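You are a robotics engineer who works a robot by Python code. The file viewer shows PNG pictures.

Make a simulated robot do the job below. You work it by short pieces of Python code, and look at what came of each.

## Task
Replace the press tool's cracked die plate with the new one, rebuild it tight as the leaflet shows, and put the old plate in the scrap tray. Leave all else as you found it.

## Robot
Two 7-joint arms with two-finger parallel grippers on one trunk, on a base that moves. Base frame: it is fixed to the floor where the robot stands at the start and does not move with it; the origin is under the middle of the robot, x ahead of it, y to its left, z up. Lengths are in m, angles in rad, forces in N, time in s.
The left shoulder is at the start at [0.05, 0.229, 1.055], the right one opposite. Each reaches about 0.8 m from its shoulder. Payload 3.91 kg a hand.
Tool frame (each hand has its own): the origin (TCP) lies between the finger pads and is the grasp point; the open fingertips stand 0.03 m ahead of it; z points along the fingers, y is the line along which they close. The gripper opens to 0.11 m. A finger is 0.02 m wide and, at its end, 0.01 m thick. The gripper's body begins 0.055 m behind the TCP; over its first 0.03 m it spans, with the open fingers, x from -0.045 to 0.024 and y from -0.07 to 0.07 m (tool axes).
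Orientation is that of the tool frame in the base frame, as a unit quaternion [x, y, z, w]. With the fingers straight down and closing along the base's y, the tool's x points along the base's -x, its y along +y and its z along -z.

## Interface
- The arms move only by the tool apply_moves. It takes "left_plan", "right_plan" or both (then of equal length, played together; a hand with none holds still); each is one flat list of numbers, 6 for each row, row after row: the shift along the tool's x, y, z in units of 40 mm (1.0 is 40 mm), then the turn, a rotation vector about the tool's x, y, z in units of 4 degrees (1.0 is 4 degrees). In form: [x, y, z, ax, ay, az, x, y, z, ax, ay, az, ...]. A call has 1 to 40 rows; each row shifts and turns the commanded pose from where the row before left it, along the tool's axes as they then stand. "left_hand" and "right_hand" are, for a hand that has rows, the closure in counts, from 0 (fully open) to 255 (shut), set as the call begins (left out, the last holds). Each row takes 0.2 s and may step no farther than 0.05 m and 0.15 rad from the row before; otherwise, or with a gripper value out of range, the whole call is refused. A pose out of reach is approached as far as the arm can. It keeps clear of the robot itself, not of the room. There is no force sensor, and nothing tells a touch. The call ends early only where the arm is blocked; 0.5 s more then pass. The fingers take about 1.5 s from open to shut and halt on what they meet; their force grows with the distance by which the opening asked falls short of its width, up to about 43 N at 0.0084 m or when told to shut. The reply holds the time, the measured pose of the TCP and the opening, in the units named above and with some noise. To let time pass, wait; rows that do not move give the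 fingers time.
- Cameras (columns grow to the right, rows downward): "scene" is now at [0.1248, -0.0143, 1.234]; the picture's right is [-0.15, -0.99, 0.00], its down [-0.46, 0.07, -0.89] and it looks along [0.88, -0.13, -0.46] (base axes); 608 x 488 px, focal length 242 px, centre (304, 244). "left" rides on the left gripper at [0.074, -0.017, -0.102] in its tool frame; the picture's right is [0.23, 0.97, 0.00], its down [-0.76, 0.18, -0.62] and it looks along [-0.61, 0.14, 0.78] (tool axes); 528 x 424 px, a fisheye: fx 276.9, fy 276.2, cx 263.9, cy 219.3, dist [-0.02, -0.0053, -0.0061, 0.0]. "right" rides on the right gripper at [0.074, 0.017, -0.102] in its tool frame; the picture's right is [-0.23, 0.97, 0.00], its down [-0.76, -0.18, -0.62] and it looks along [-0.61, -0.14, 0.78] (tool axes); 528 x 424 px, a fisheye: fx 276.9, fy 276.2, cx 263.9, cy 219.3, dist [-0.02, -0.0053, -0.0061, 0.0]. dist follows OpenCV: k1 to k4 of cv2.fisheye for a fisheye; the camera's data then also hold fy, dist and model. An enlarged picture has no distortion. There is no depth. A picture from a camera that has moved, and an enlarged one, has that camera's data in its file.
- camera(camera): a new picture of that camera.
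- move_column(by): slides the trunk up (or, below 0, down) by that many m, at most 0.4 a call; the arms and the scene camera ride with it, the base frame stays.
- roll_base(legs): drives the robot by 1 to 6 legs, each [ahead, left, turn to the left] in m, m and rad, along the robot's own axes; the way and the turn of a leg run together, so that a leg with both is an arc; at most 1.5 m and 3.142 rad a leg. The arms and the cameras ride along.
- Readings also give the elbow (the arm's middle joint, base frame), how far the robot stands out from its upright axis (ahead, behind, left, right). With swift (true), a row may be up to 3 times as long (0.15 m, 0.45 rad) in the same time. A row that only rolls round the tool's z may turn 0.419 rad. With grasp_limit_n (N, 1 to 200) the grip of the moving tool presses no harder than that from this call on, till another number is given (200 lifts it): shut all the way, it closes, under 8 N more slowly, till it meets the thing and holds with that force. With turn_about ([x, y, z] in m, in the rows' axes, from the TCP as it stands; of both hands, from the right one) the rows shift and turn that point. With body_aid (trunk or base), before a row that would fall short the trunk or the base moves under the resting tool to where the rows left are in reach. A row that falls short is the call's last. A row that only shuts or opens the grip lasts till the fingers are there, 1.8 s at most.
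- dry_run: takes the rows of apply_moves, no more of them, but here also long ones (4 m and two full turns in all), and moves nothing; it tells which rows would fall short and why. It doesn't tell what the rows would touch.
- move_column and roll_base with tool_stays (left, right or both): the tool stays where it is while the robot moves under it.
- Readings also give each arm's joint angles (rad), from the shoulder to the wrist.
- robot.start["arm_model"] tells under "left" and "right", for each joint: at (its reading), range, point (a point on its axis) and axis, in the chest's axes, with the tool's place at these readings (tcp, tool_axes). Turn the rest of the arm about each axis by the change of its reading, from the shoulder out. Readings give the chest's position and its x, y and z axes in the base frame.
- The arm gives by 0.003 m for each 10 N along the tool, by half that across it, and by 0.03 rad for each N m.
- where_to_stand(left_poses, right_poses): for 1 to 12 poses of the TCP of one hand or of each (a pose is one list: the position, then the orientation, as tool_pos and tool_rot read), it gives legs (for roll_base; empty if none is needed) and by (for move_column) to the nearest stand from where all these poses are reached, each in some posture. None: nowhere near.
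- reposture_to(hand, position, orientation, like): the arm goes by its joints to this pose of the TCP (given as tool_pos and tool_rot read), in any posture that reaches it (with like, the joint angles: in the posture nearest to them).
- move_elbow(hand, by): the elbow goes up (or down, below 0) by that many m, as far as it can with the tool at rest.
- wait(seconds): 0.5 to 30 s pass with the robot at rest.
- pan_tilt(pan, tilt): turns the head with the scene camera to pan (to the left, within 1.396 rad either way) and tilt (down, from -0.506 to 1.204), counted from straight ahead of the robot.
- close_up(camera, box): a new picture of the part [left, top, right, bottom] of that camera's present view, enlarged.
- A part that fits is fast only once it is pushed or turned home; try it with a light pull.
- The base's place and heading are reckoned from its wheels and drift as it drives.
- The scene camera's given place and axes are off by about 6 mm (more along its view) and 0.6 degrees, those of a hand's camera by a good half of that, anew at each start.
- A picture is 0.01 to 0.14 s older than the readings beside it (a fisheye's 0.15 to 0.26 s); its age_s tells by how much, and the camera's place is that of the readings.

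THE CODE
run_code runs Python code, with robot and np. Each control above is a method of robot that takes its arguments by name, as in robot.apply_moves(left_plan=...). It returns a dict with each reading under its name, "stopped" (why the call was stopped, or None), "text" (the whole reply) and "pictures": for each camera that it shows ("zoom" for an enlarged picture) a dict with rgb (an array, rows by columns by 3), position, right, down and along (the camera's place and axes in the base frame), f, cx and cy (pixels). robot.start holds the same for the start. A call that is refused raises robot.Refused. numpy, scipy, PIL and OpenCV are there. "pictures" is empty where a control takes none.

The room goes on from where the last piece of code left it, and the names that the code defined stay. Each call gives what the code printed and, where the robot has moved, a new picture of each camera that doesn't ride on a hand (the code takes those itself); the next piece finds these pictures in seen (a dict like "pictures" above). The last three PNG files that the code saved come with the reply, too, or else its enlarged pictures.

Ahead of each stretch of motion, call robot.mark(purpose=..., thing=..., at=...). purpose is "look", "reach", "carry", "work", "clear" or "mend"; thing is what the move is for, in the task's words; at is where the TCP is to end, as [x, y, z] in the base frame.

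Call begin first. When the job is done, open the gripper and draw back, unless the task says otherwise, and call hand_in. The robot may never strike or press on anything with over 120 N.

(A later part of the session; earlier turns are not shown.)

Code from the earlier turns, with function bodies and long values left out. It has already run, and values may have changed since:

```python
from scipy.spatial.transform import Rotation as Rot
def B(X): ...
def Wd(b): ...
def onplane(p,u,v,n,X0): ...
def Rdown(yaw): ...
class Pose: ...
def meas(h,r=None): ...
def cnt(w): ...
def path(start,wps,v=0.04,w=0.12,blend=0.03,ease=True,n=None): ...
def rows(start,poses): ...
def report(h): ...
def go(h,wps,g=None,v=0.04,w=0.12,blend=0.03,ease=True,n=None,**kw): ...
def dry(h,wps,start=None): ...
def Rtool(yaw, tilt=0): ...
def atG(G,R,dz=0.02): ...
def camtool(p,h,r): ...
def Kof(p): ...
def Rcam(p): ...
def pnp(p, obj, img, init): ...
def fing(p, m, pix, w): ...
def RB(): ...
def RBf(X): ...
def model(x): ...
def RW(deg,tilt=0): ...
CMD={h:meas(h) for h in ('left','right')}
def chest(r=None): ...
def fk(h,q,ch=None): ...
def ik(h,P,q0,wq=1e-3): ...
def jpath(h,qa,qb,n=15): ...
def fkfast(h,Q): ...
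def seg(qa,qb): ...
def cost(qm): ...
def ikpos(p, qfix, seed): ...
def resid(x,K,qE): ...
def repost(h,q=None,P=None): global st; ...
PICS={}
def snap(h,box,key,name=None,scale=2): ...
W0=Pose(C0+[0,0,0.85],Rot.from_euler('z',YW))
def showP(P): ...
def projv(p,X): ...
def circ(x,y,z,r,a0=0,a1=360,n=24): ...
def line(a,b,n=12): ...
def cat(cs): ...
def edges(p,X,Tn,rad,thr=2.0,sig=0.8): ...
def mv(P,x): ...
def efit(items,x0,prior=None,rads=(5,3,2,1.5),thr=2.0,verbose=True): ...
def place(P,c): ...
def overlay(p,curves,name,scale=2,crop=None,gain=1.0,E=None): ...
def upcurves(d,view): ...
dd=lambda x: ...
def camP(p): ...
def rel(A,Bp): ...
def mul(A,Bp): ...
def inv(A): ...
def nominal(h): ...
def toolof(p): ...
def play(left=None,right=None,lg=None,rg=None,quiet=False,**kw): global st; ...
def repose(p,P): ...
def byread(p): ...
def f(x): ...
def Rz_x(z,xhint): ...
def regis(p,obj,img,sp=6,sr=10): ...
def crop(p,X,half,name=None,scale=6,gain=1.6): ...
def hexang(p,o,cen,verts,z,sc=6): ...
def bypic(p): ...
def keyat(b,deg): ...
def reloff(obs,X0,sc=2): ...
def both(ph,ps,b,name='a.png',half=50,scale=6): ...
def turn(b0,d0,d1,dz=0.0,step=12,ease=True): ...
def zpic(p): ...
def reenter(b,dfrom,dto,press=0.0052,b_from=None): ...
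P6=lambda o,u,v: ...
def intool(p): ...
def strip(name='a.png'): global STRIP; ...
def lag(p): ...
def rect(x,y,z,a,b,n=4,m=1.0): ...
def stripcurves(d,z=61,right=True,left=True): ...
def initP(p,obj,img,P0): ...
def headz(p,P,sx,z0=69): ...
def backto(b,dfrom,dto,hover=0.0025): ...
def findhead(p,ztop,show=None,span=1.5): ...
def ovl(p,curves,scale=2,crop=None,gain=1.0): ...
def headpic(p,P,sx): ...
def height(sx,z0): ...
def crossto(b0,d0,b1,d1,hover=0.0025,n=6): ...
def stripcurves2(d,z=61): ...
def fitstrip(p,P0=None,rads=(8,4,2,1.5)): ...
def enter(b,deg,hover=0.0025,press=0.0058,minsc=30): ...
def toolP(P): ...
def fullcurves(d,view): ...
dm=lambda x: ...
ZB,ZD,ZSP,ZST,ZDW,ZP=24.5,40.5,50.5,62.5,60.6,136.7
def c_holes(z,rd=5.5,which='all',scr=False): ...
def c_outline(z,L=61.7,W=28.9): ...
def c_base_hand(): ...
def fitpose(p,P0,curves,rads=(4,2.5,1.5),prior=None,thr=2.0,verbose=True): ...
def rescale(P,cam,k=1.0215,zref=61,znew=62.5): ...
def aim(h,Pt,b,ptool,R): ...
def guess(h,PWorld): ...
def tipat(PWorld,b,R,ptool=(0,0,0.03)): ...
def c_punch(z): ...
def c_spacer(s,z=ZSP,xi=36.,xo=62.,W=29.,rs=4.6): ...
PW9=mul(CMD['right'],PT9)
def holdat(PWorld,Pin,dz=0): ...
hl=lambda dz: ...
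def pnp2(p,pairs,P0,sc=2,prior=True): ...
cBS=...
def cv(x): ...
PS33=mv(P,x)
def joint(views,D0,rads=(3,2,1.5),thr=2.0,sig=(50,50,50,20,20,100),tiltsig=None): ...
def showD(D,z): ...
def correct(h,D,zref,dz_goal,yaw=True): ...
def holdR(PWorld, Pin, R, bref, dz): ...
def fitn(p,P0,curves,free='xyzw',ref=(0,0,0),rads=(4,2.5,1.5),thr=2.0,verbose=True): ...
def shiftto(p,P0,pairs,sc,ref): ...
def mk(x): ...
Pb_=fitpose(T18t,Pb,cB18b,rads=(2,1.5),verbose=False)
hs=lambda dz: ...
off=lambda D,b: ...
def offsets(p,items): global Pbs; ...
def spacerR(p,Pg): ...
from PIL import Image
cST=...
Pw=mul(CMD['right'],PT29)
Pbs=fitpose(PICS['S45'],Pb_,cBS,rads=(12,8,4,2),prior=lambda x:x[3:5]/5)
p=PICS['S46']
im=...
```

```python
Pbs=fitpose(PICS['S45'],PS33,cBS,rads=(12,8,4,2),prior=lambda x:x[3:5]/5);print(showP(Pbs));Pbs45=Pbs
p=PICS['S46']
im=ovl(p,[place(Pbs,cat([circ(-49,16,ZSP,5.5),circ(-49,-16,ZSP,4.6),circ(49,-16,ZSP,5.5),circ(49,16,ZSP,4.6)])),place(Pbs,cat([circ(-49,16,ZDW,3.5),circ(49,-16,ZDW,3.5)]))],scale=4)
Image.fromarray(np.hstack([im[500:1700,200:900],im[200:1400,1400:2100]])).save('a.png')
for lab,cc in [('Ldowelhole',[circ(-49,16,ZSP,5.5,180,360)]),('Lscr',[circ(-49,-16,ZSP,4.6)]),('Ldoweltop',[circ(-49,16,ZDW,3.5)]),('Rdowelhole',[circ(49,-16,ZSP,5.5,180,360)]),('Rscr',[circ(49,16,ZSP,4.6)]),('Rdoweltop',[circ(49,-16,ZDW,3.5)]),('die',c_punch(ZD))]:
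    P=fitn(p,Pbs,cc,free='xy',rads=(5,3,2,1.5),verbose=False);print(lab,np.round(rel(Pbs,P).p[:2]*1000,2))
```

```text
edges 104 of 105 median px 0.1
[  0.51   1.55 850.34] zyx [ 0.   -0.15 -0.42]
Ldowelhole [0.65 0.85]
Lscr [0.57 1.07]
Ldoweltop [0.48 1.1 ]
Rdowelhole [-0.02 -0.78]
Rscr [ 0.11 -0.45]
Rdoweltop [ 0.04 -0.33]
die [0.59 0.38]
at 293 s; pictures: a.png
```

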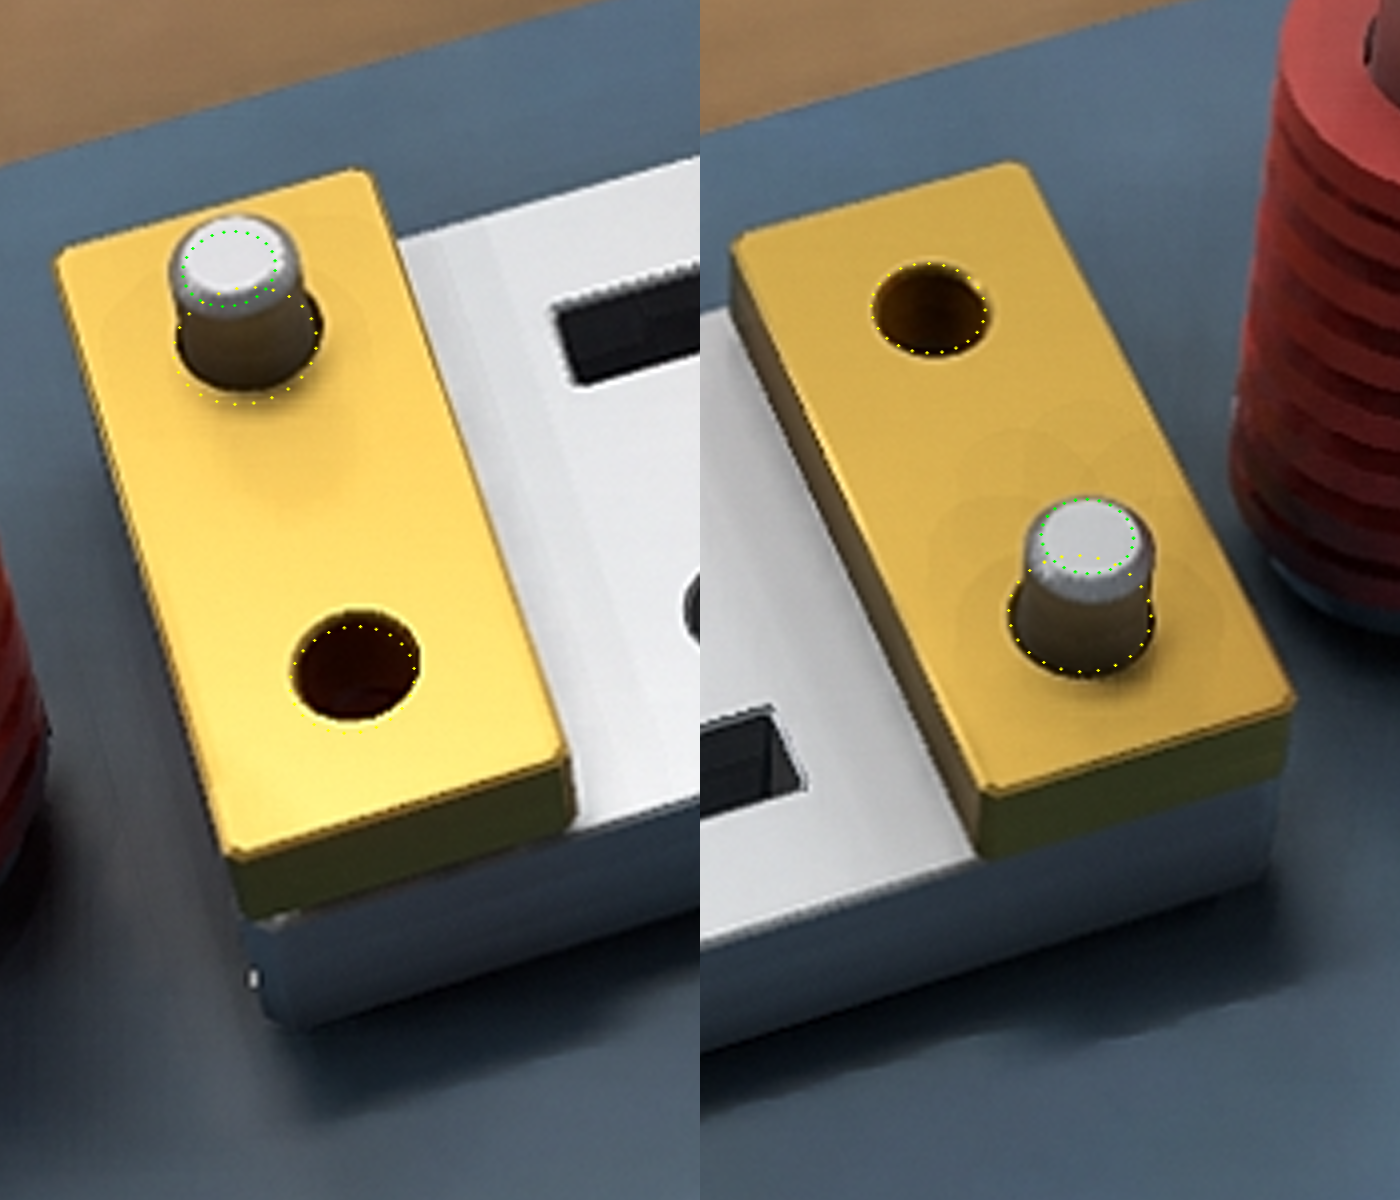

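```python
gS2=Pose(Wd([0.2231,0.0203,0.9040]),RW(0))
robot.mark(purpose='reach',thing='black stripper plate with its screws',at=[float(x) for x in gS2.p])
go('right',[gS2],v=0.02)
play(right=[CMD['right']],rg=255)
p=snap('right',[130,20,400,290],'T30','b.png',2)
T30t=intool(p)
PT30=fitpose(T30t,guess('right',Pw),c_holes(ZST,which='L')+[circ(19,14,ZST,4.6,n=16),line((-58,-28.9,ZST),(-15,-28.9,ZST),12),line((-58,28.9,ZST),(-15,28.9,ZST),12),line((-61.7,-5,ZST),(-61.7,25,ZST),10)],rads=(8,5,3,1.5),prior=lambda x:x[3:5]/8)
print(toolP(mul(PT30,Pose(np.array([0,0,ZST/1000]),Rot.identity()))))
Image.fromarray(ovl(T30t,[place(PT30,cat(cST))])).save('b.png')
```

```text
right at [0.2241 0.0229 0.9045] err mm [1.  2.6 0.5] rot err deg [-0.22  0.07 -0.1 ] open 0.0778 q [1.834, 1.288, -2.0, 2.098, -1.595, 1.381, -0.768] t 293.9
right at [0.2242 0.0227 0.9045] err mm [1.1 2.4 0.5] rot err deg [-0.22  0.07 -0.1 ] open 0.0576 q [1.834, 1.29, -2.0, 2.1, -1.597, 1.381, -0.768] t 294.9
edges 81 of 94 median px 0.31
[ 1.17 -0.08 19.73] rot [-1.91 -0.75 -0.05]
at 295 s; pictures: scene, b.png
```

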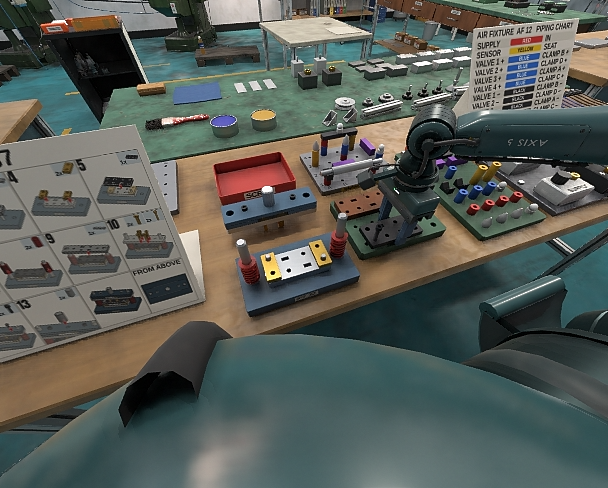

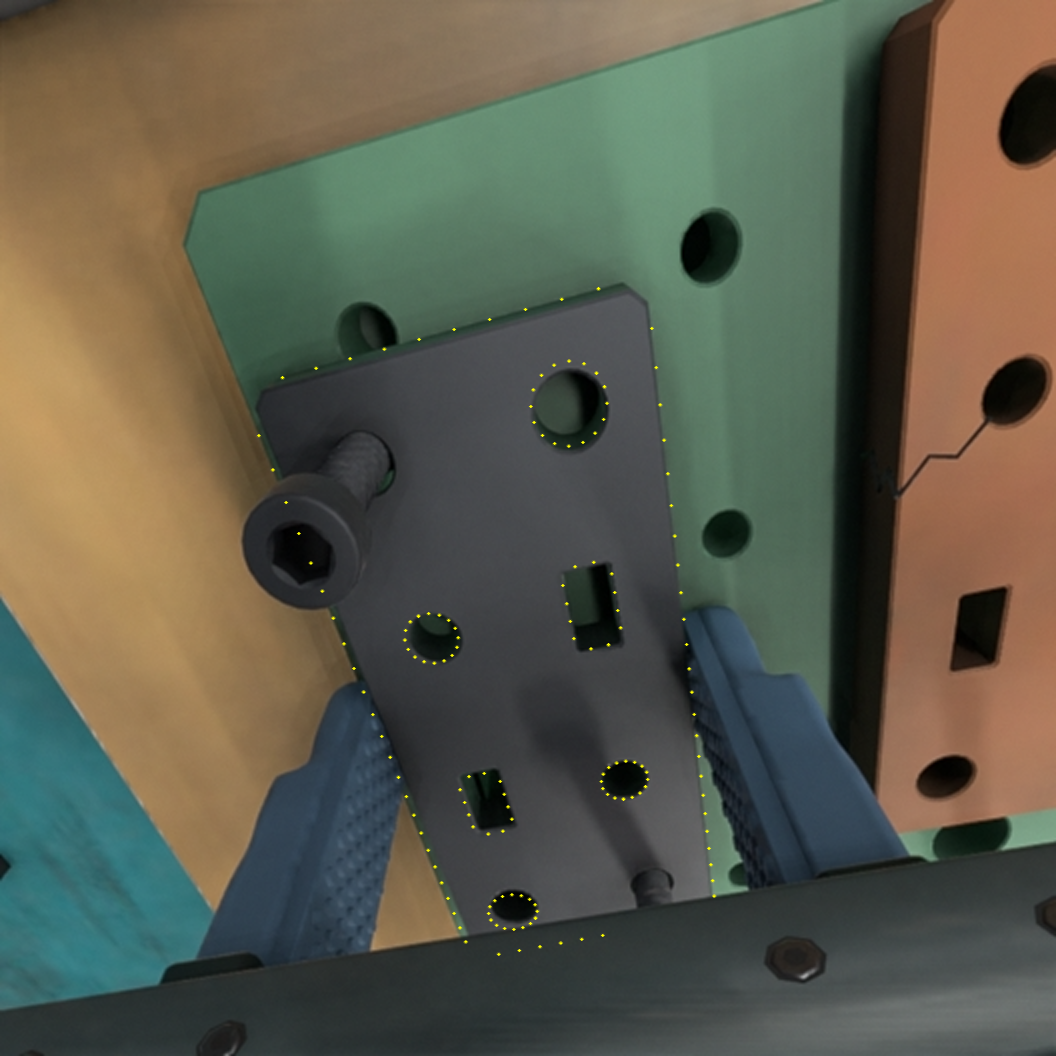

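```python
hS=Pose(Wd([0.0032+0.0003,0.0036+0.0003,0.968]),RW(-0.6))
robot.mark(purpose='carry',thing='black stripper plate with its screws',at=[float(x) for x in hS.up(-0.04).p])
c=CMD['right']
ps=path(c,[c.up(0.04)],v=0.016,ease=False)
ps+=path(ps[-1],[Pose(Wd([0.205,0.018,1.068]),RW(0)),Pose(Wd([0.0035,0.004,1.068]),hS.R),hS],v=0.03,blend=0.025)
play(right=ps+[ps[-1]]*3)
p=snap('right',[130,20,400,290],'T31','b.png',2)
p=snap('scene',[225,205,365,317],'S47','a.png',2)
```

```text
right at [0.0025 0.0073 0.9678] err mm [-1.   3.4 -0.2] rot err deg [ 0.14 -0.29 -0.12] open 0.0576 q [1.934, 0.613, -1.876, 2.117, -1.36, 1.347, -0.12] t 299.4
at 299 s; pictures: scene, b.png, a.png
```

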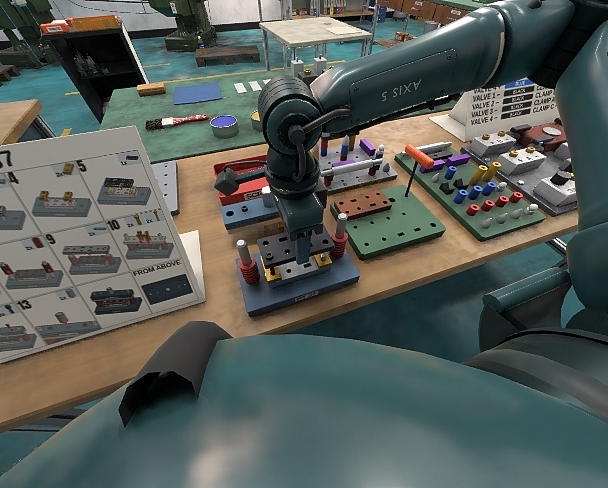

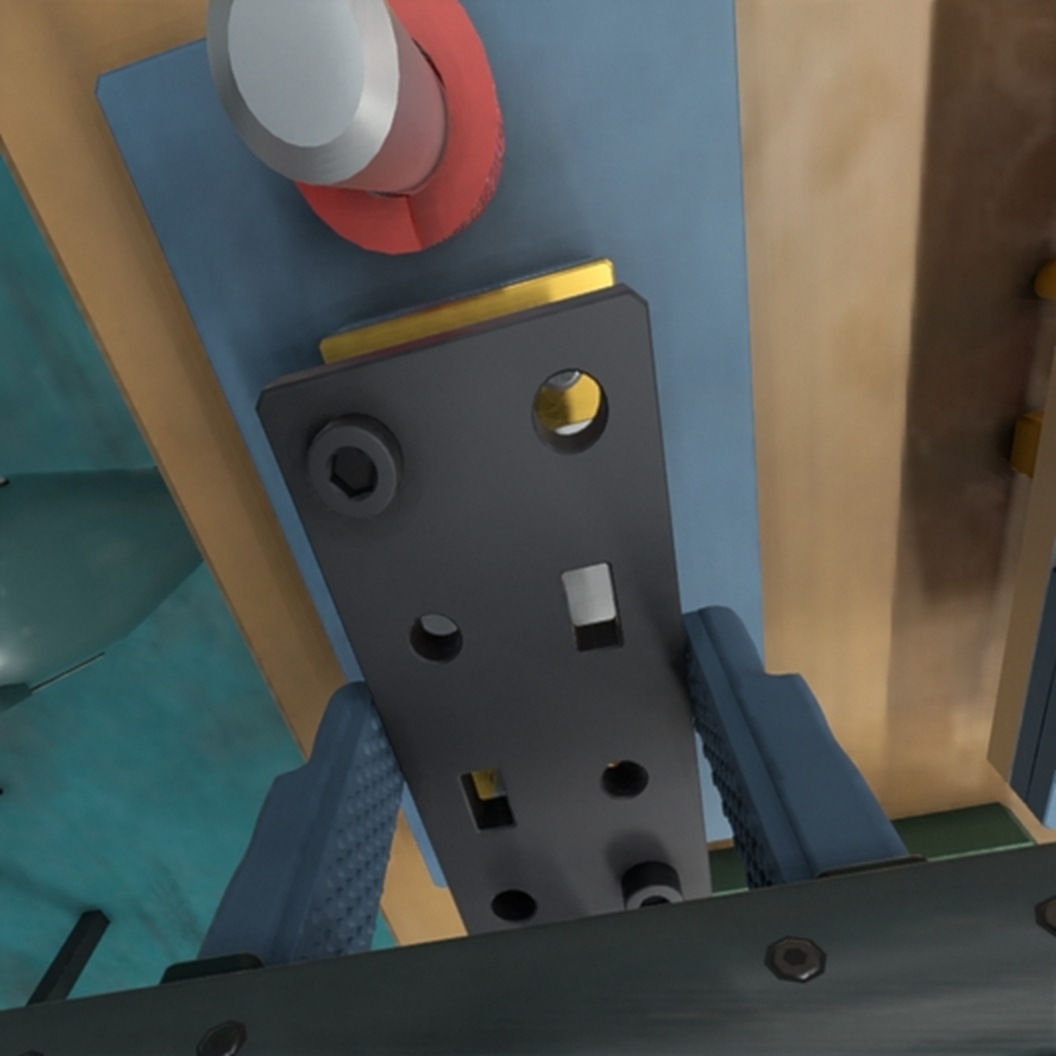

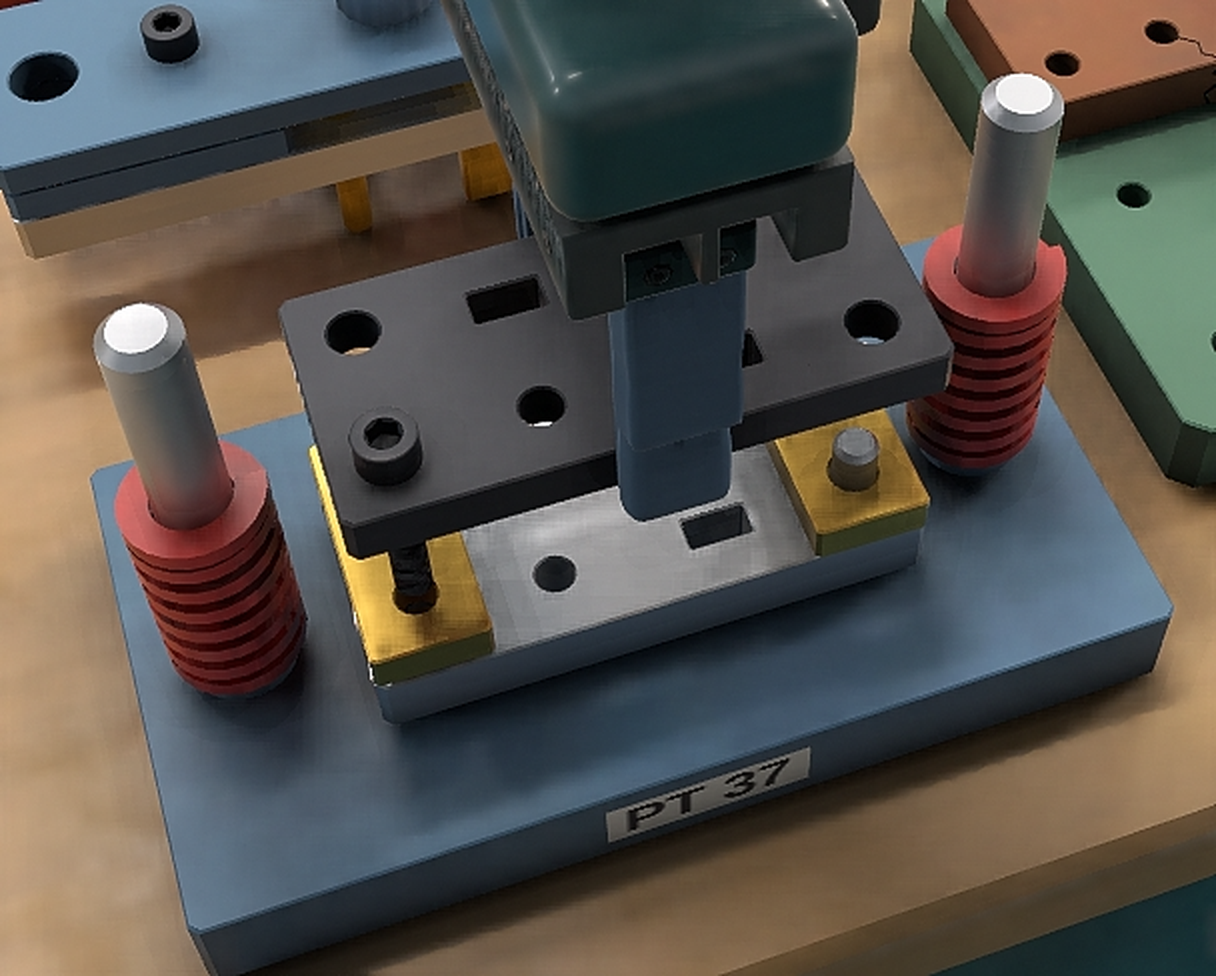

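```python
T31t=intool(PICS['T31']);S=PICS['S47']
pairsH=[((-49,16,ZST),(570,411)),((-19,-14,ZST),(436,637)),((-18,14,ZST),(592,606)),((19,14,ZST),(624,778)),((18,-14,ZST),(488,799)),((49,-16,ZST),(514,905))]
PinS,e=pnp2(T31t,pairsH,PT30);print(e)
cSTh=c_holes(ZST)+[line((-58,-28.9,ZST),(-12,-28.9,ZST),12),line((-58,28.9,ZST),(-15,28.9,ZST),12),line((-61.7,-25,ZST),(-61.7,25,ZST),10)]
PinS=fitpose(T31t,PinS,cSTh,rads=(2.5,1.5),prior=lambda x:x[3:5]/8);print(toolP(mul(PinS,Pose(np.array([0,0,ZST/1000]),Rot.identity()))))
cBh=[line((-106,-59.9,ZB),(0,-59.9,ZB),20),line((-110,-56,ZB),(-110,-36,ZB),8),line((-105,59.9,ZB),(20,59.9,ZB),20),circ(-86.1,0,ZP,5.5)]
Pbh=guess('right',PW9)
Pbs=fitpose(S,Pbs,cBS,rads=(8,4,2),prior=lambda x:x[3:5]/5)
Image.fromarray(ovl(T31t,[place(PinS,cat(cSTh)),place(Pbh,cat(cBh))])).save('b.png')
cSTs=[circ(-49,16,ZST,5.5,n=16),circ(-19,-14,ZST,4.6,n=16),rect(-18,14,ZST,7.5,4.1),circ(49,-16,ZST,5.5,n=16),line((-58,-28.9,ZST),(-14,-28.9,ZST),12),line((18,-28.9,ZST),(58,-28.9,ZST),12),line((-58,28.9,ZST),(-10,28.9,ZST),12),line((-61.7,-25,ZST),(-61.7,25,ZST),10),line((61.7,-25,ZST),(61.7,20,ZST),10)]
Dg=rel(Pbh,PinS);print(showD(Dg,ZST))
Image.fromarray(ovl(S,[place(mul(Pbs,Dg),cat(cSTs)),place(Pbs,cat(cBS))])).save('a.png')
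```

```text
1.8
edges 119 of 122 median px 0.33
[-0.44 -0.06 22.27] rot [ 0.05 -0.13  0.04]
edges 105 of 105 median px 0.11
offset at z62.5: [ 1.28  0.44 39.09] rot xyz deg [-0.05  0.19 -0.26]
at 299 s; pictures: b.png, a.png
```

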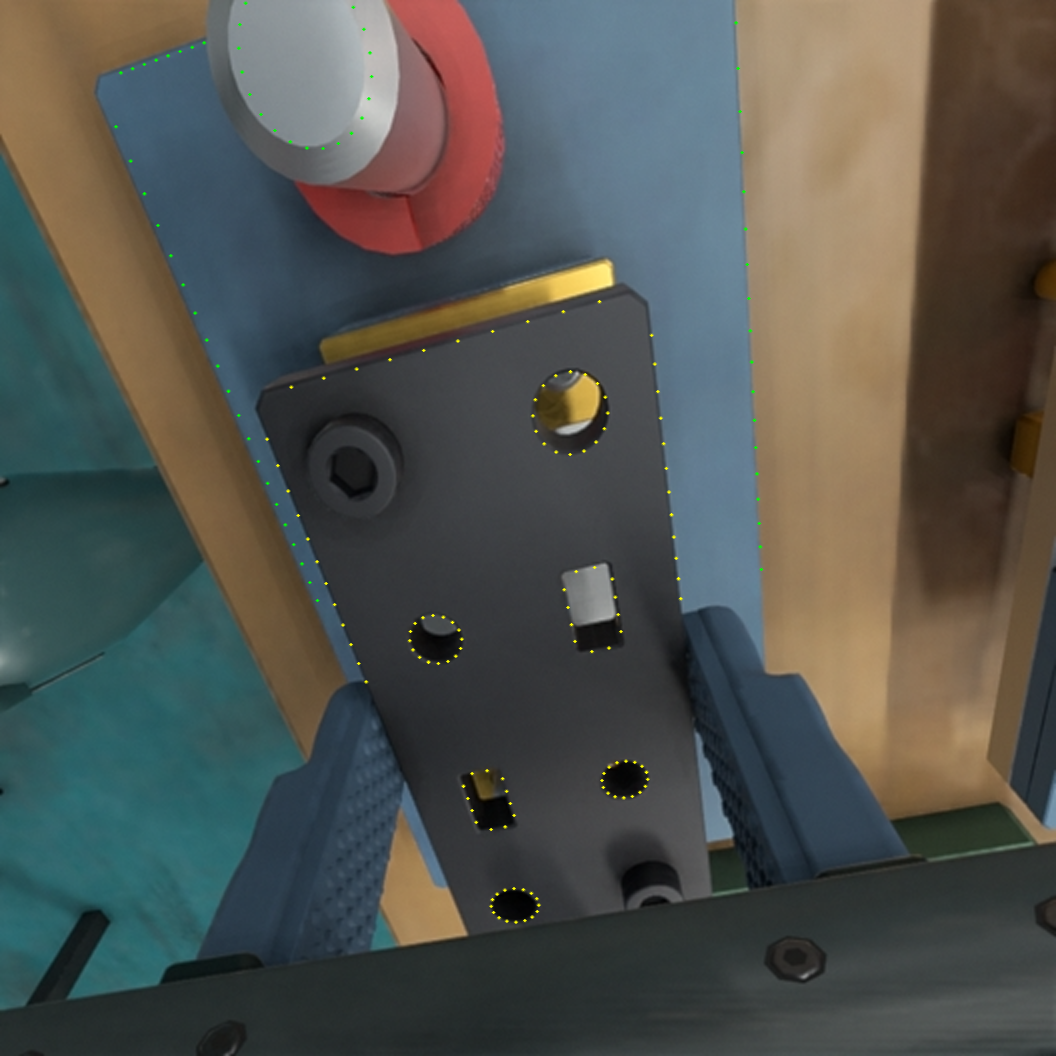

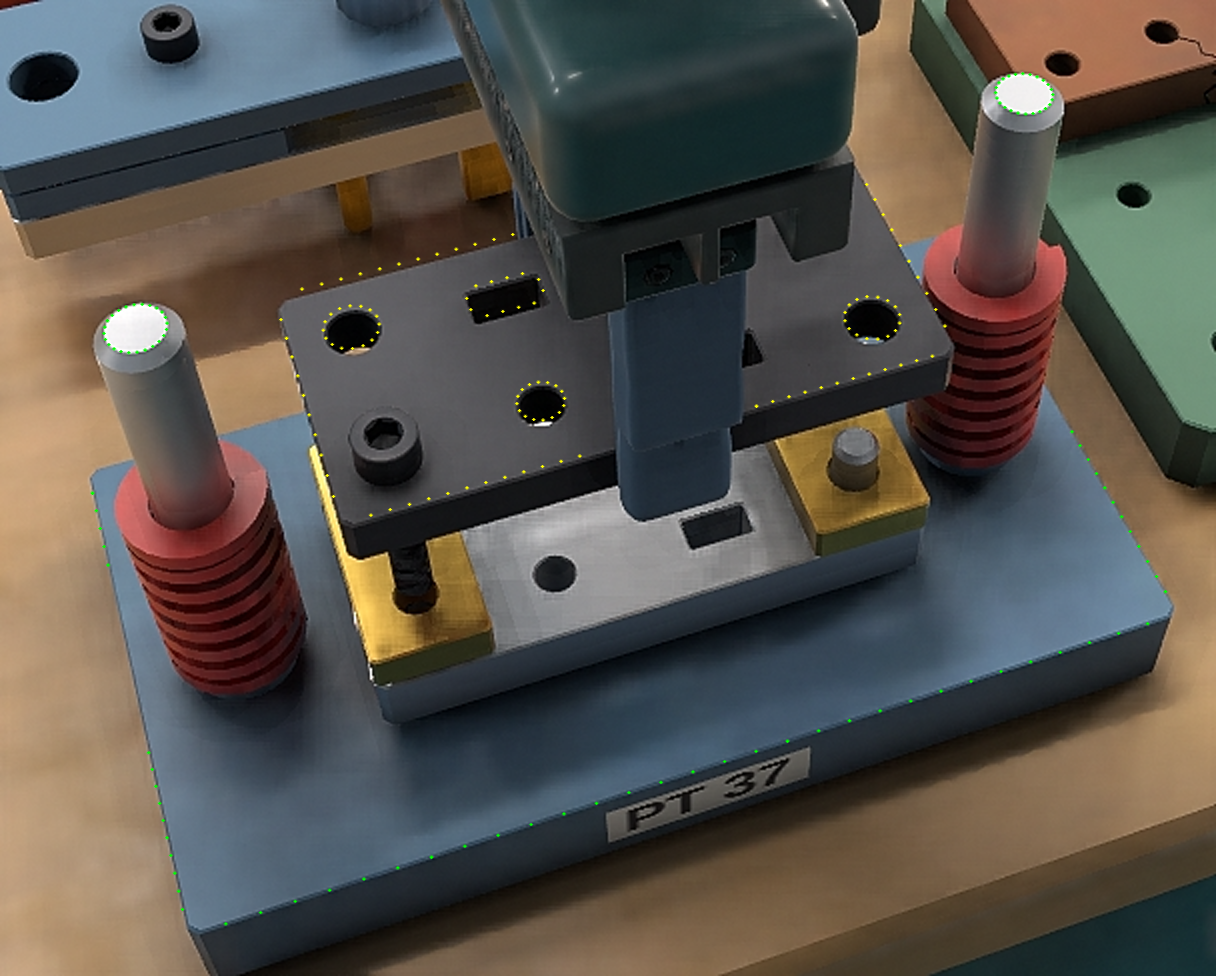

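```python
Pbh=fitpose(T31t,Pbh,cBh,rads=(6,4,2,1.5),prior=lambda x:x[3:5]/8)
Dg=rel(Pbh,PinS);print('hand only',showD(Dg,ZST))
Ps=fitpose(S,mul(Pbs,Dg),cSTs,rads=(5,3,2,1.5),prior=lambda x:x[3:5]/8);print('scene only',showD(rel(Pbs,Ps),ZST))
D=joint([(T31t,Pbh,cBh,cSTh),(S,Pbs,cBS,cSTs)],Dg,rads=(4,3,2,1.5));print('joint',showD(D,ZST),np.round(efit.sd[:6],2))
for b in [(-49,16,50.5),(49,-16,50.5),(-49,-16,18.5),(49,16,18.5)]: print(b,off(D,b))
Image.fromarray(ovl(T31t,[joint.cur[0]])).save('b.png')
p=snap('scene',[245,240,305,288],'S47b')
Image.fromarray(ovl(p,[place(mul(joint.P[1],D),circ(-49,-16,18.5,4.0)),place(joint.P[1],circ(-48.43,-14.93,ZSP,4.6))],gain=1.8)).save('a.png')
```

```text
edges 62 of 72 median px 0.06
hand only offset at z62.5: [ 1.43  0.83 37.14] rot xyz deg [ 0.06  0.12 -0.21]
edges 114 of 116 median px 0.18
scene only offset at z62.5: [ 1.15  0.04 38.03] rot xyz deg [-0.57 -0.43 -0.59]
edges 400 of 415 median px 0.17
joint offset at z62.5: [ 1.44  0.72 37.16] rot xyz deg [-0.38 -0.15 -0.35] [0.09 0.13 0.08 1.87 1.3  0.94]
(-49, 16, 50.5) [ 1.57  0.94 36.93]
(49, -16, 50.5) [ 1.37  0.35 37.39]
(-49, -16, 18.5) [ 1.46  0.72 37.14]
(49, 16, 18.5) [ 1.65  0.13 37.18]
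at 299 s; pictures: b.png, a.png
```

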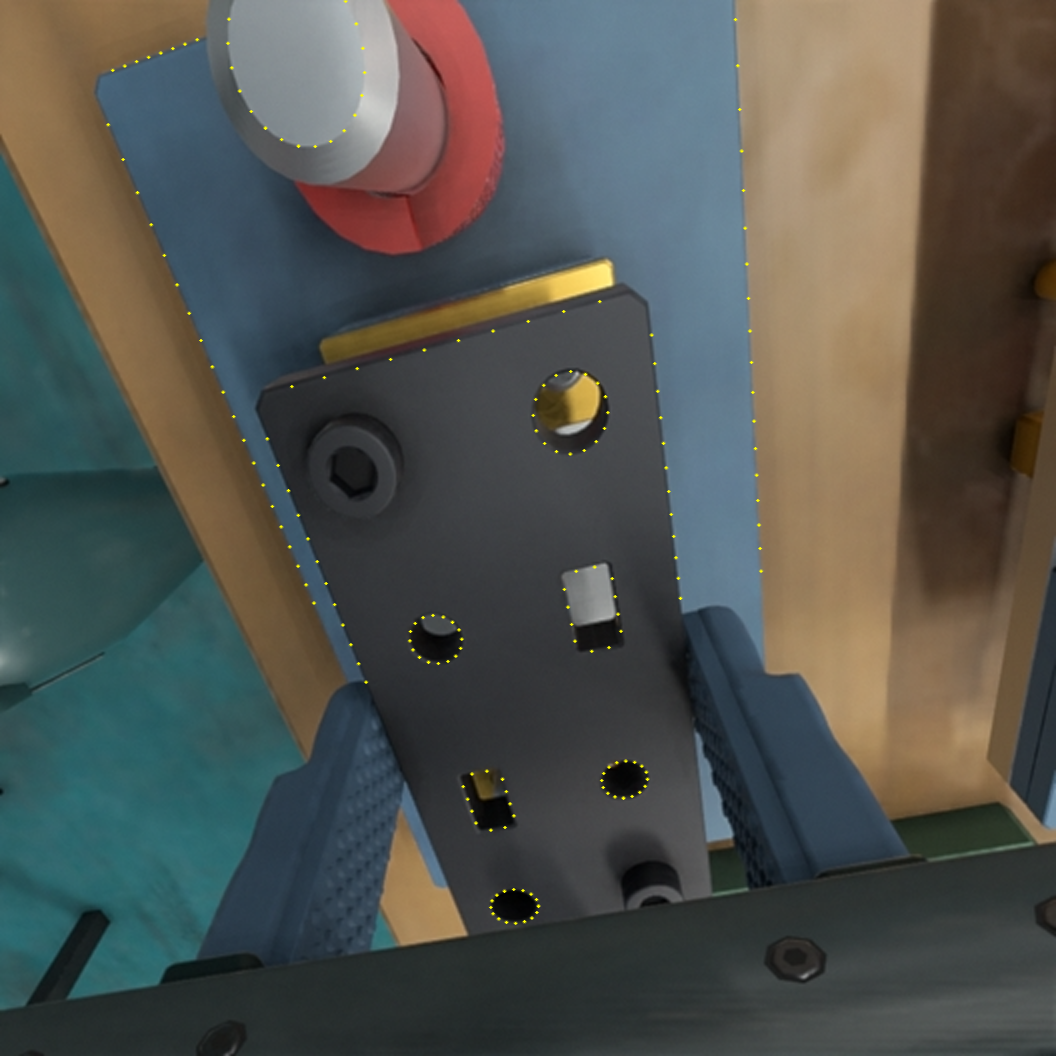

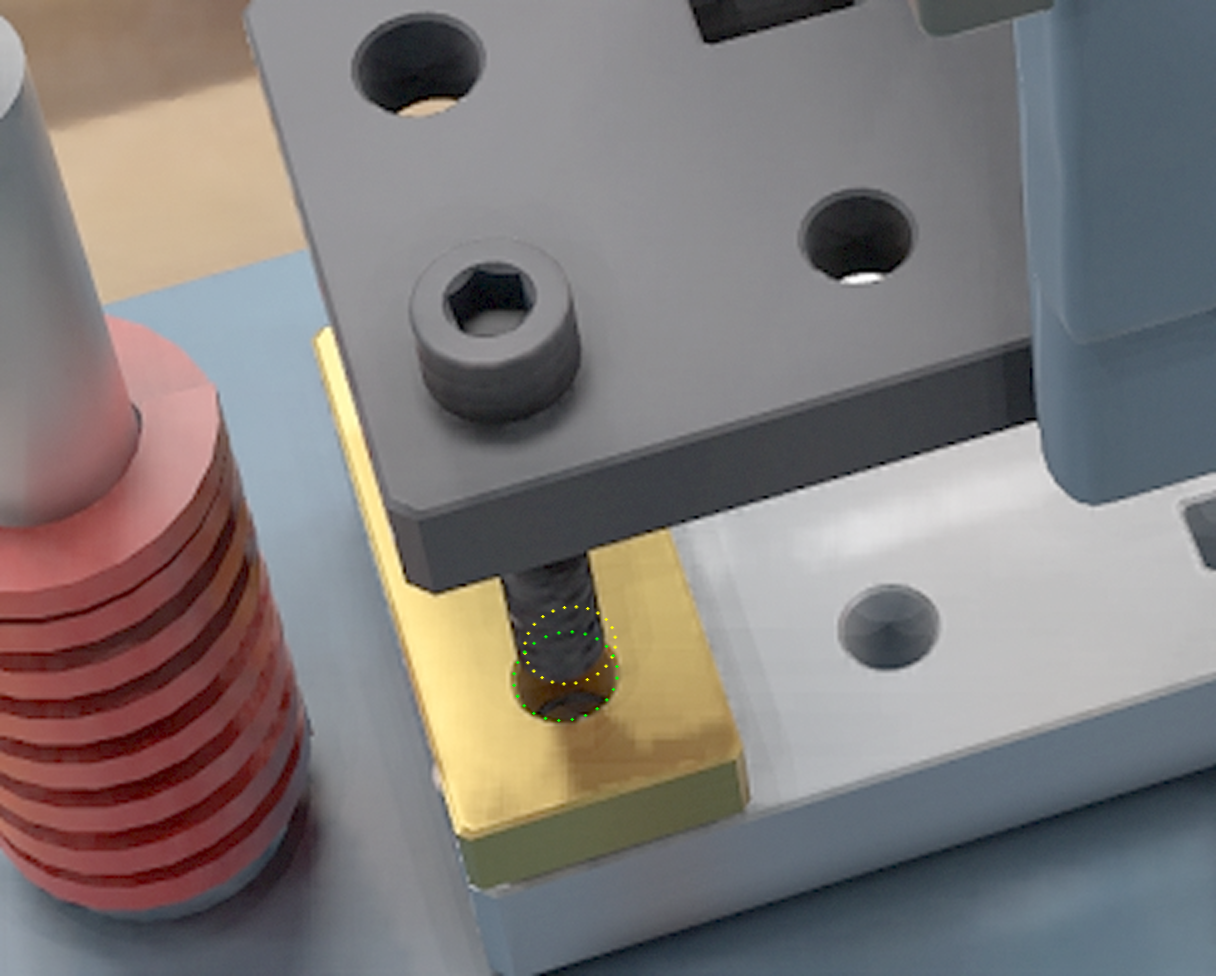

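```python
def shw(P,dx=0,dy=0,dz=0,yaw=0): return Pose(P.p+W0.R.apply(np.array([dx,dy,dz])/1000),Rot.from_euler('z',yaw,degrees=True)*P.R)
c=CMD['right']
a=shw(c,-0.75,-0.25,-3,-0.35); b=shw(c,-1.0,-0.35,-23.5,-0.35)
ps=path(c,[a,b],v=0.005,blend=0.001)
play(right=ps+[ps[-1]]*2)
def sightS(k1,k2,Dg):
    global Pbs,Pbh
    Ht=intool(snap('right',[130,20,400,290],k1));S=snap('scene',[225,205,365,317],k2)
    Pbs=fitpose(S,Pbs,cBS,rads=(8,4,2),prior=lambda x:x[3:5]/5,verbose=False)
    Pbh=mul(PinS,inv(Dg))
    Pbh=fitpose(Ht,Pbh,cBh,rads=(8,5,3,2),prior=lambda x:x[3:5]/8)
    D=joint([(Ht,Pbh,cBh,cSTh),(S,Pbs,cBS,cSTs)],rel(Pbh,PinS),rads=(4,3,2,1.5));print('joint',showD(D,ZST))
    for b in [(-49,16,50.5),(49,-16,50.5)]: print(b,off(D,b))
    Image.fromarray(ovl(Ht,[joint.cur[0]],gain=1.3)).save('b.png');Image.fromarray(ovl(S,[joint.cur[1]],gain=1.3)).save('a.png')
    return D
D=sightS('T32b','S48',Pose(D.p+np.array([-1,-0.35,-23.5])/1000,D.R))
```

```text
right at [0.0026 0.0068 0.9457] err mm [0.1 3.2 1.2] rot err deg [ 0.07 -0.15  0.  ] open 0.0576 q [1.906, 0.599, -1.918, 2.122, -1.408, 1.302, -0.094] t 301.3
edges 54 of 72 median px 0.04
edges 390 of 415 median px 0.18
joint offset at z62.5: [ 0.25 -0.03 13.78] rot xyz deg [-0.44 -0.14 -0.83]
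(-49, 16, 50.5) [ 0.52  0.58 13.53]
(49, -16, 50.5) [ 0.04 -0.83 14.03]
at 301 s; pictures: scene, b.png, a.png
```

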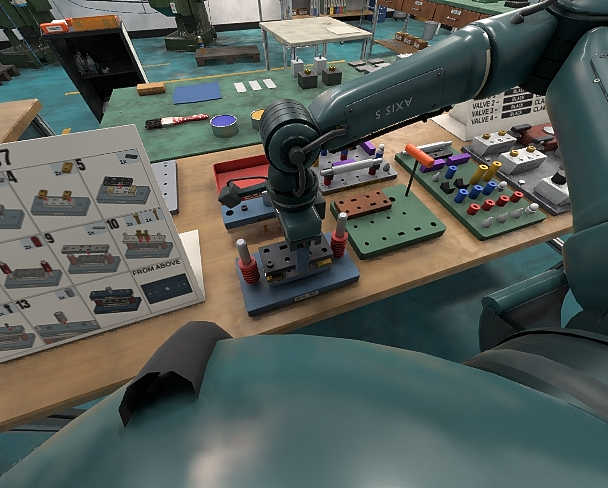

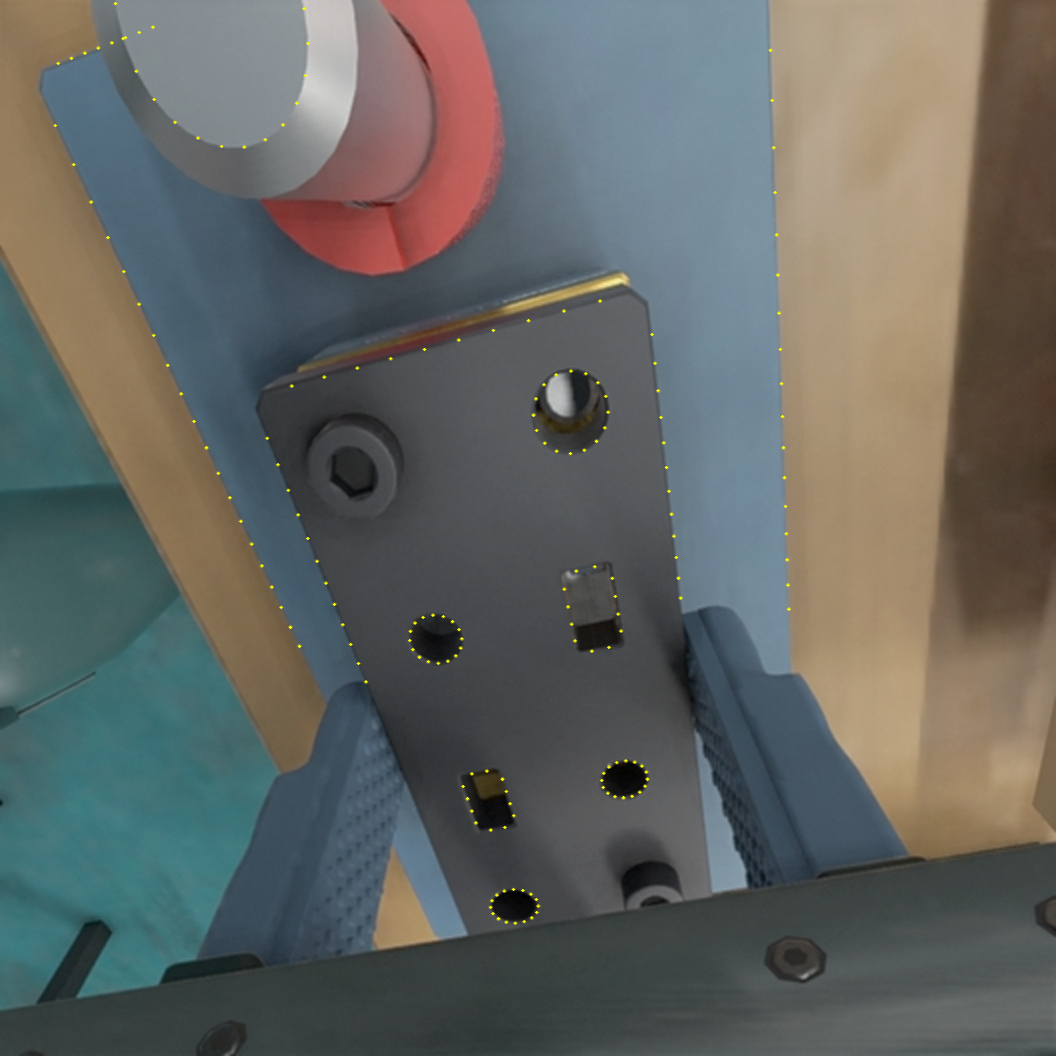

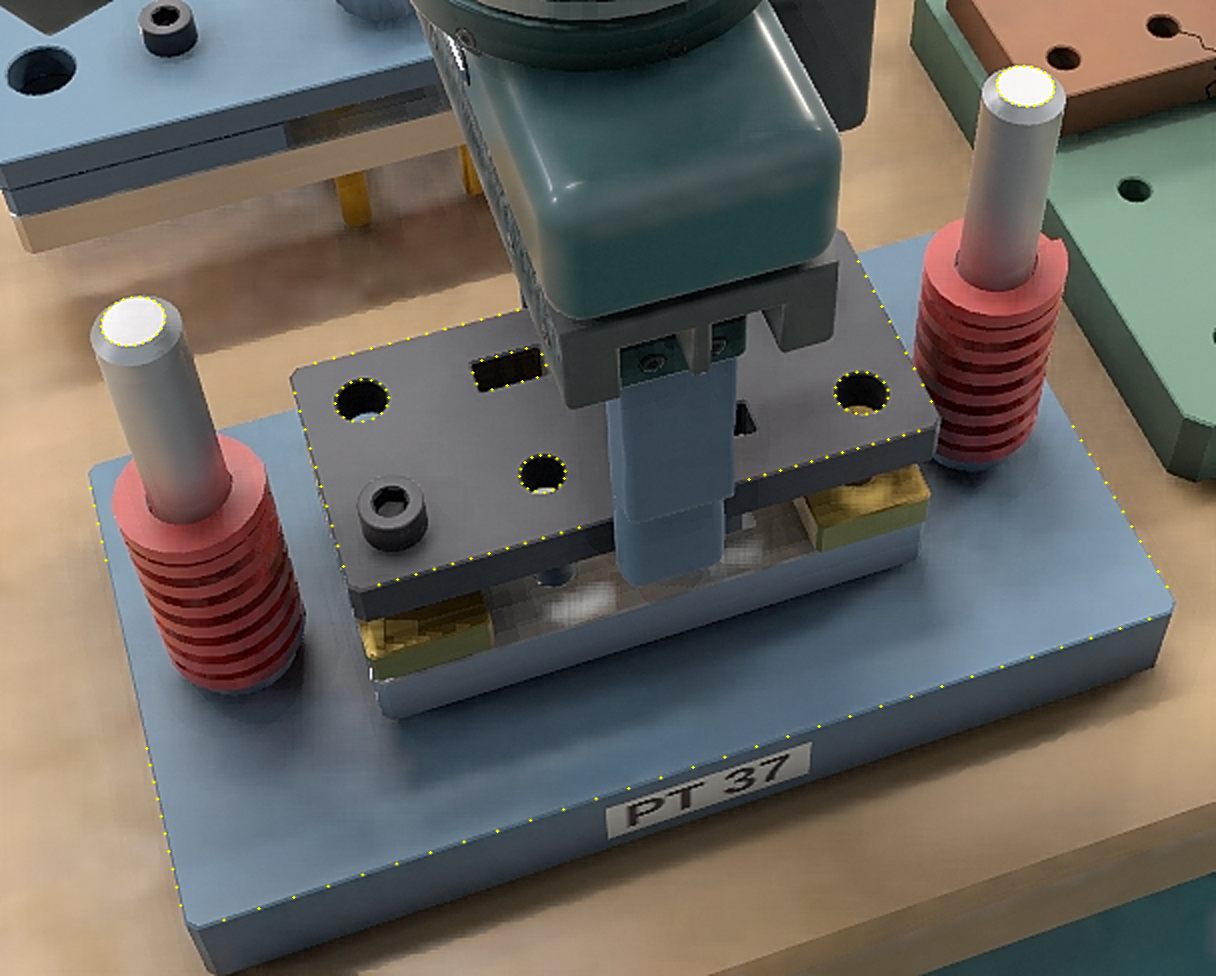

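```python
c=CMD['right']
a=shw(c,0,0.35,-2.5); b=shw(c,0,0.35,-8); d=shw(c,-0.25,0.05,-14.0,0.8)
ps=path(c,[a,b,d],v=0.003,blend=0.001)
play(right=ps+[ps[-1]]*2)
Dg=Pose(np.array([0,0,0.0]),Rot.identity())
cBh=[line((-106,-59.9,ZB),(0,-59.9,ZB),20),line((-110,-56,ZB),(-110,-48,ZB),3),line((-105,59.9,ZB),(20,59.9,ZB),20),circ(-86.1,0,ZP,5.5)]
D=sightS('T33b','S49',Dg);print('lag',lag(PICS['T33b']))
```

```text
right at [0.0027 0.008  0.9319] err mm [0.5 4.4 1.4] rot err deg [ 0.    0.   -0.03] open 0.0576 q [1.876, 0.6, -1.936, 2.121, -1.449, 1.279, -0.105] t 303.2
edges 41 of 67 median px 0.23
edges 374 of 410 median px 0.2
joint offset at z62.5: [1.03 0.37 0.63] rot xyz deg [-0.26 -0.29 -0.03]
(-49, 16, 50.5) [1.1  0.35 0.31]
(49, -16, 50.5) [1.08 0.29 0.95]
lag 1.803289440275635
at 303 s; pictures: scene, b.png, a.png
```

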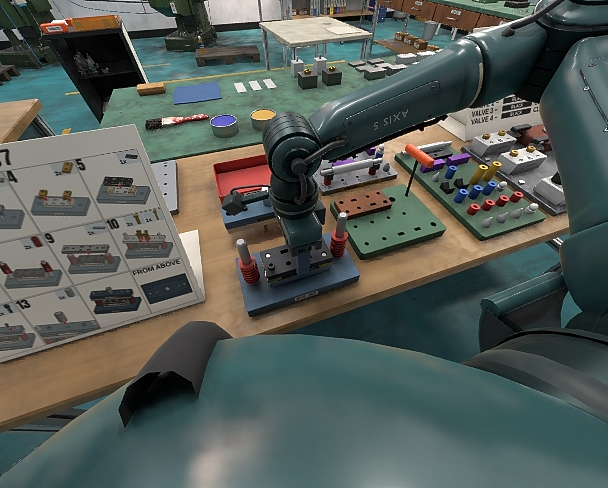

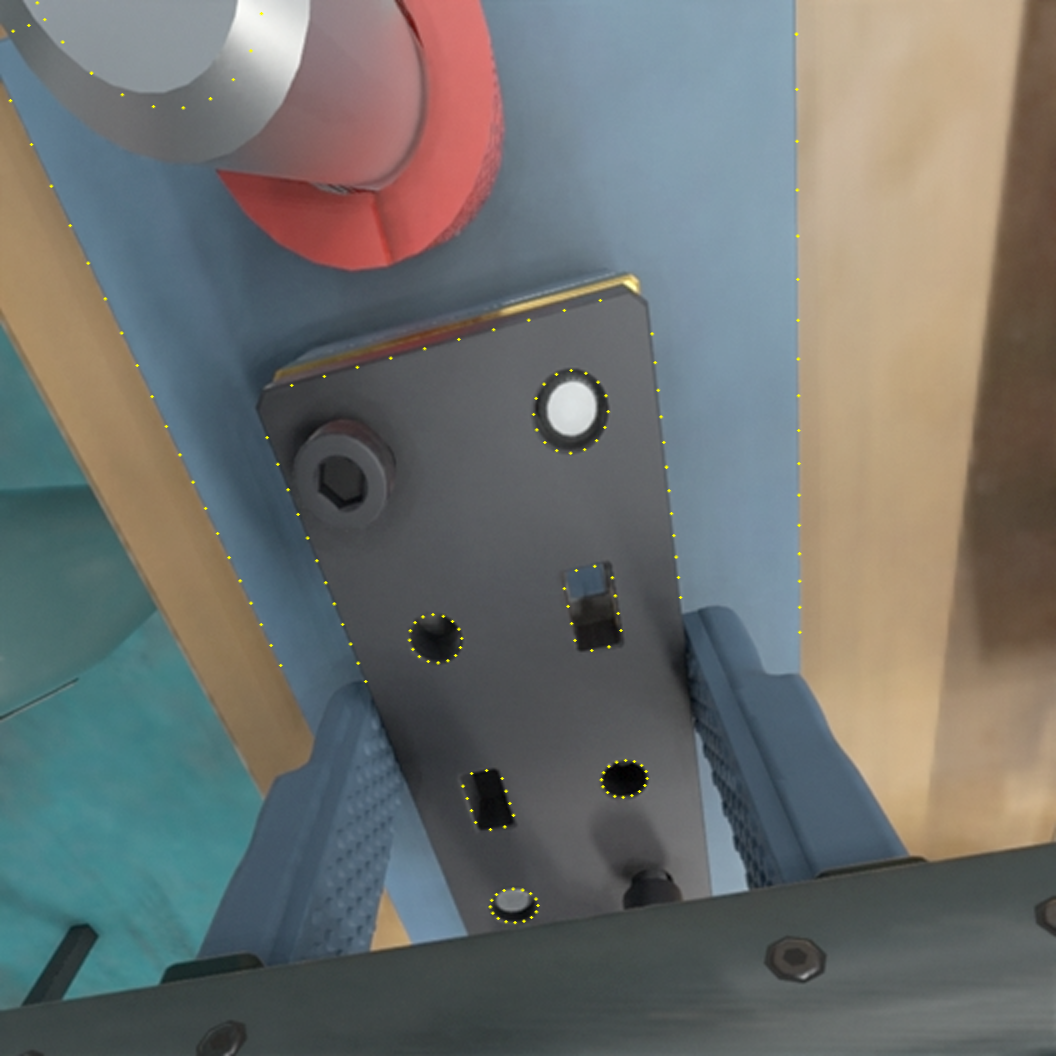

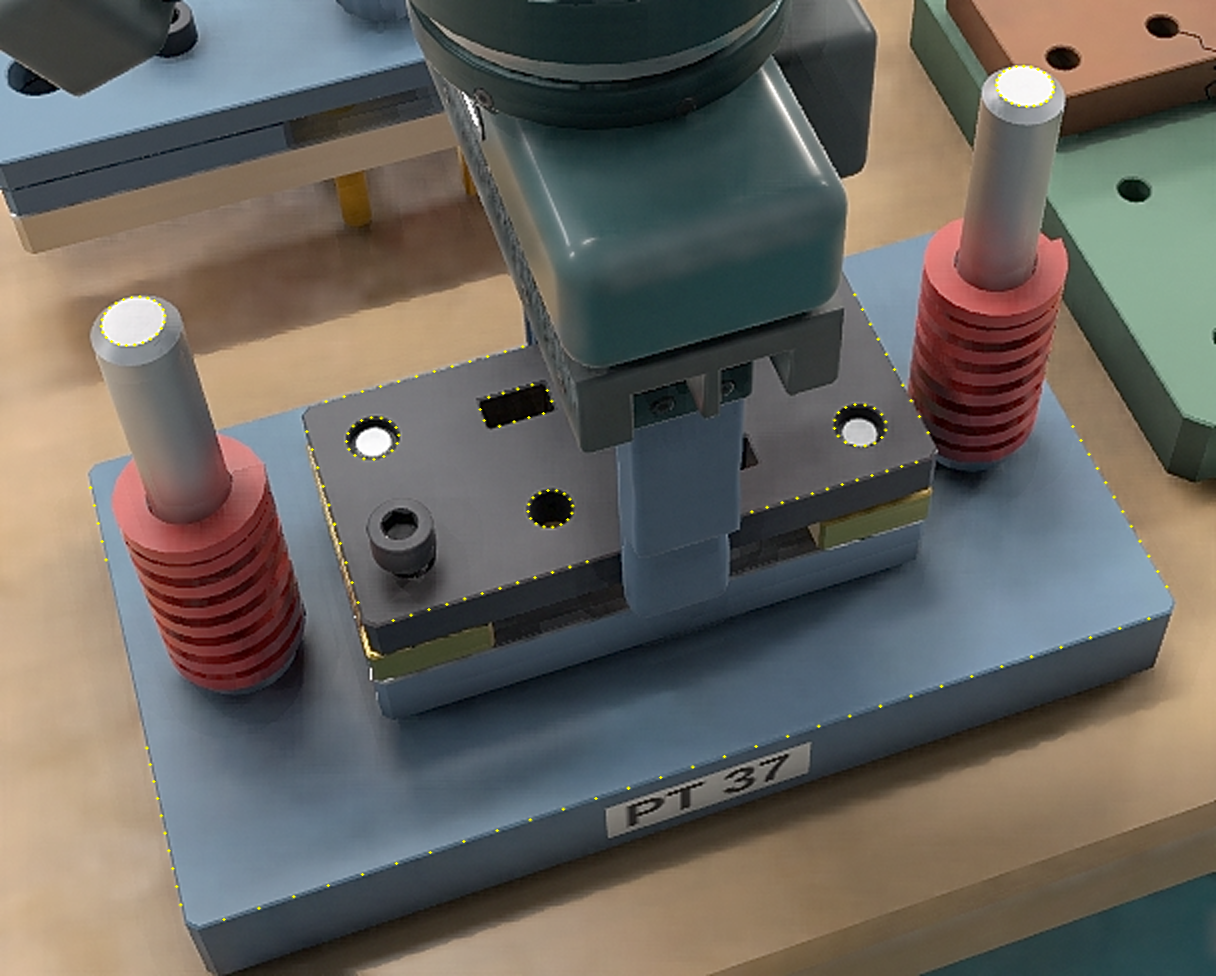

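```python
cDieF=[line((-58,-29,ZB),(58,-29,ZB),20)]
IT2=[('strip',cSTs),('stripL',[cSTs[0],cSTs[1],cSTs[2]]),('stripR',[cSTs[3]]),('dowL',[circ(-49,16,ZDW,3.5,180,360)]),('dowR',[circ(49,-16,ZDW,3.5,180,360)])]
offsets(PICS['S49'],IT2)
c=CMD['right']
ps=path(c,[shw(c,-1.5,-0.8,-0.5)],n=2)
play(right=ps+[ps[-1]])
S=snap('scene',[225,205,365,317],'S50','a.png',2);offsets(S,IT2)
p=snap('right',[130,20,400,290],'T34','b.png',2);print(lag(p))
```

```text
strip [1.17 0.78]   stripL [1.18 0.74]   stripR [1.24 1.02]   dowL [1.17 0.88]   dowR [1.19 0.29]
right at [0.0018 0.0058 0.9324] err mm [1.1 3.  2.4] rot err deg [-0.04  0.25 -0.03] open 0.0576 q [1.876, 0.595, -1.936, 2.124, -1.45, 1.278, -0.096] t 303.9
   strip [-0.19  0.01]   stripL [-0.23 -0.01]   stripR [-0.23  0.13]   dowL [0.09 0.12]   dowR [ 0.18 -0.36]
2.764321960202931
at 304 s; pictures: scene, a.png, b.png
```

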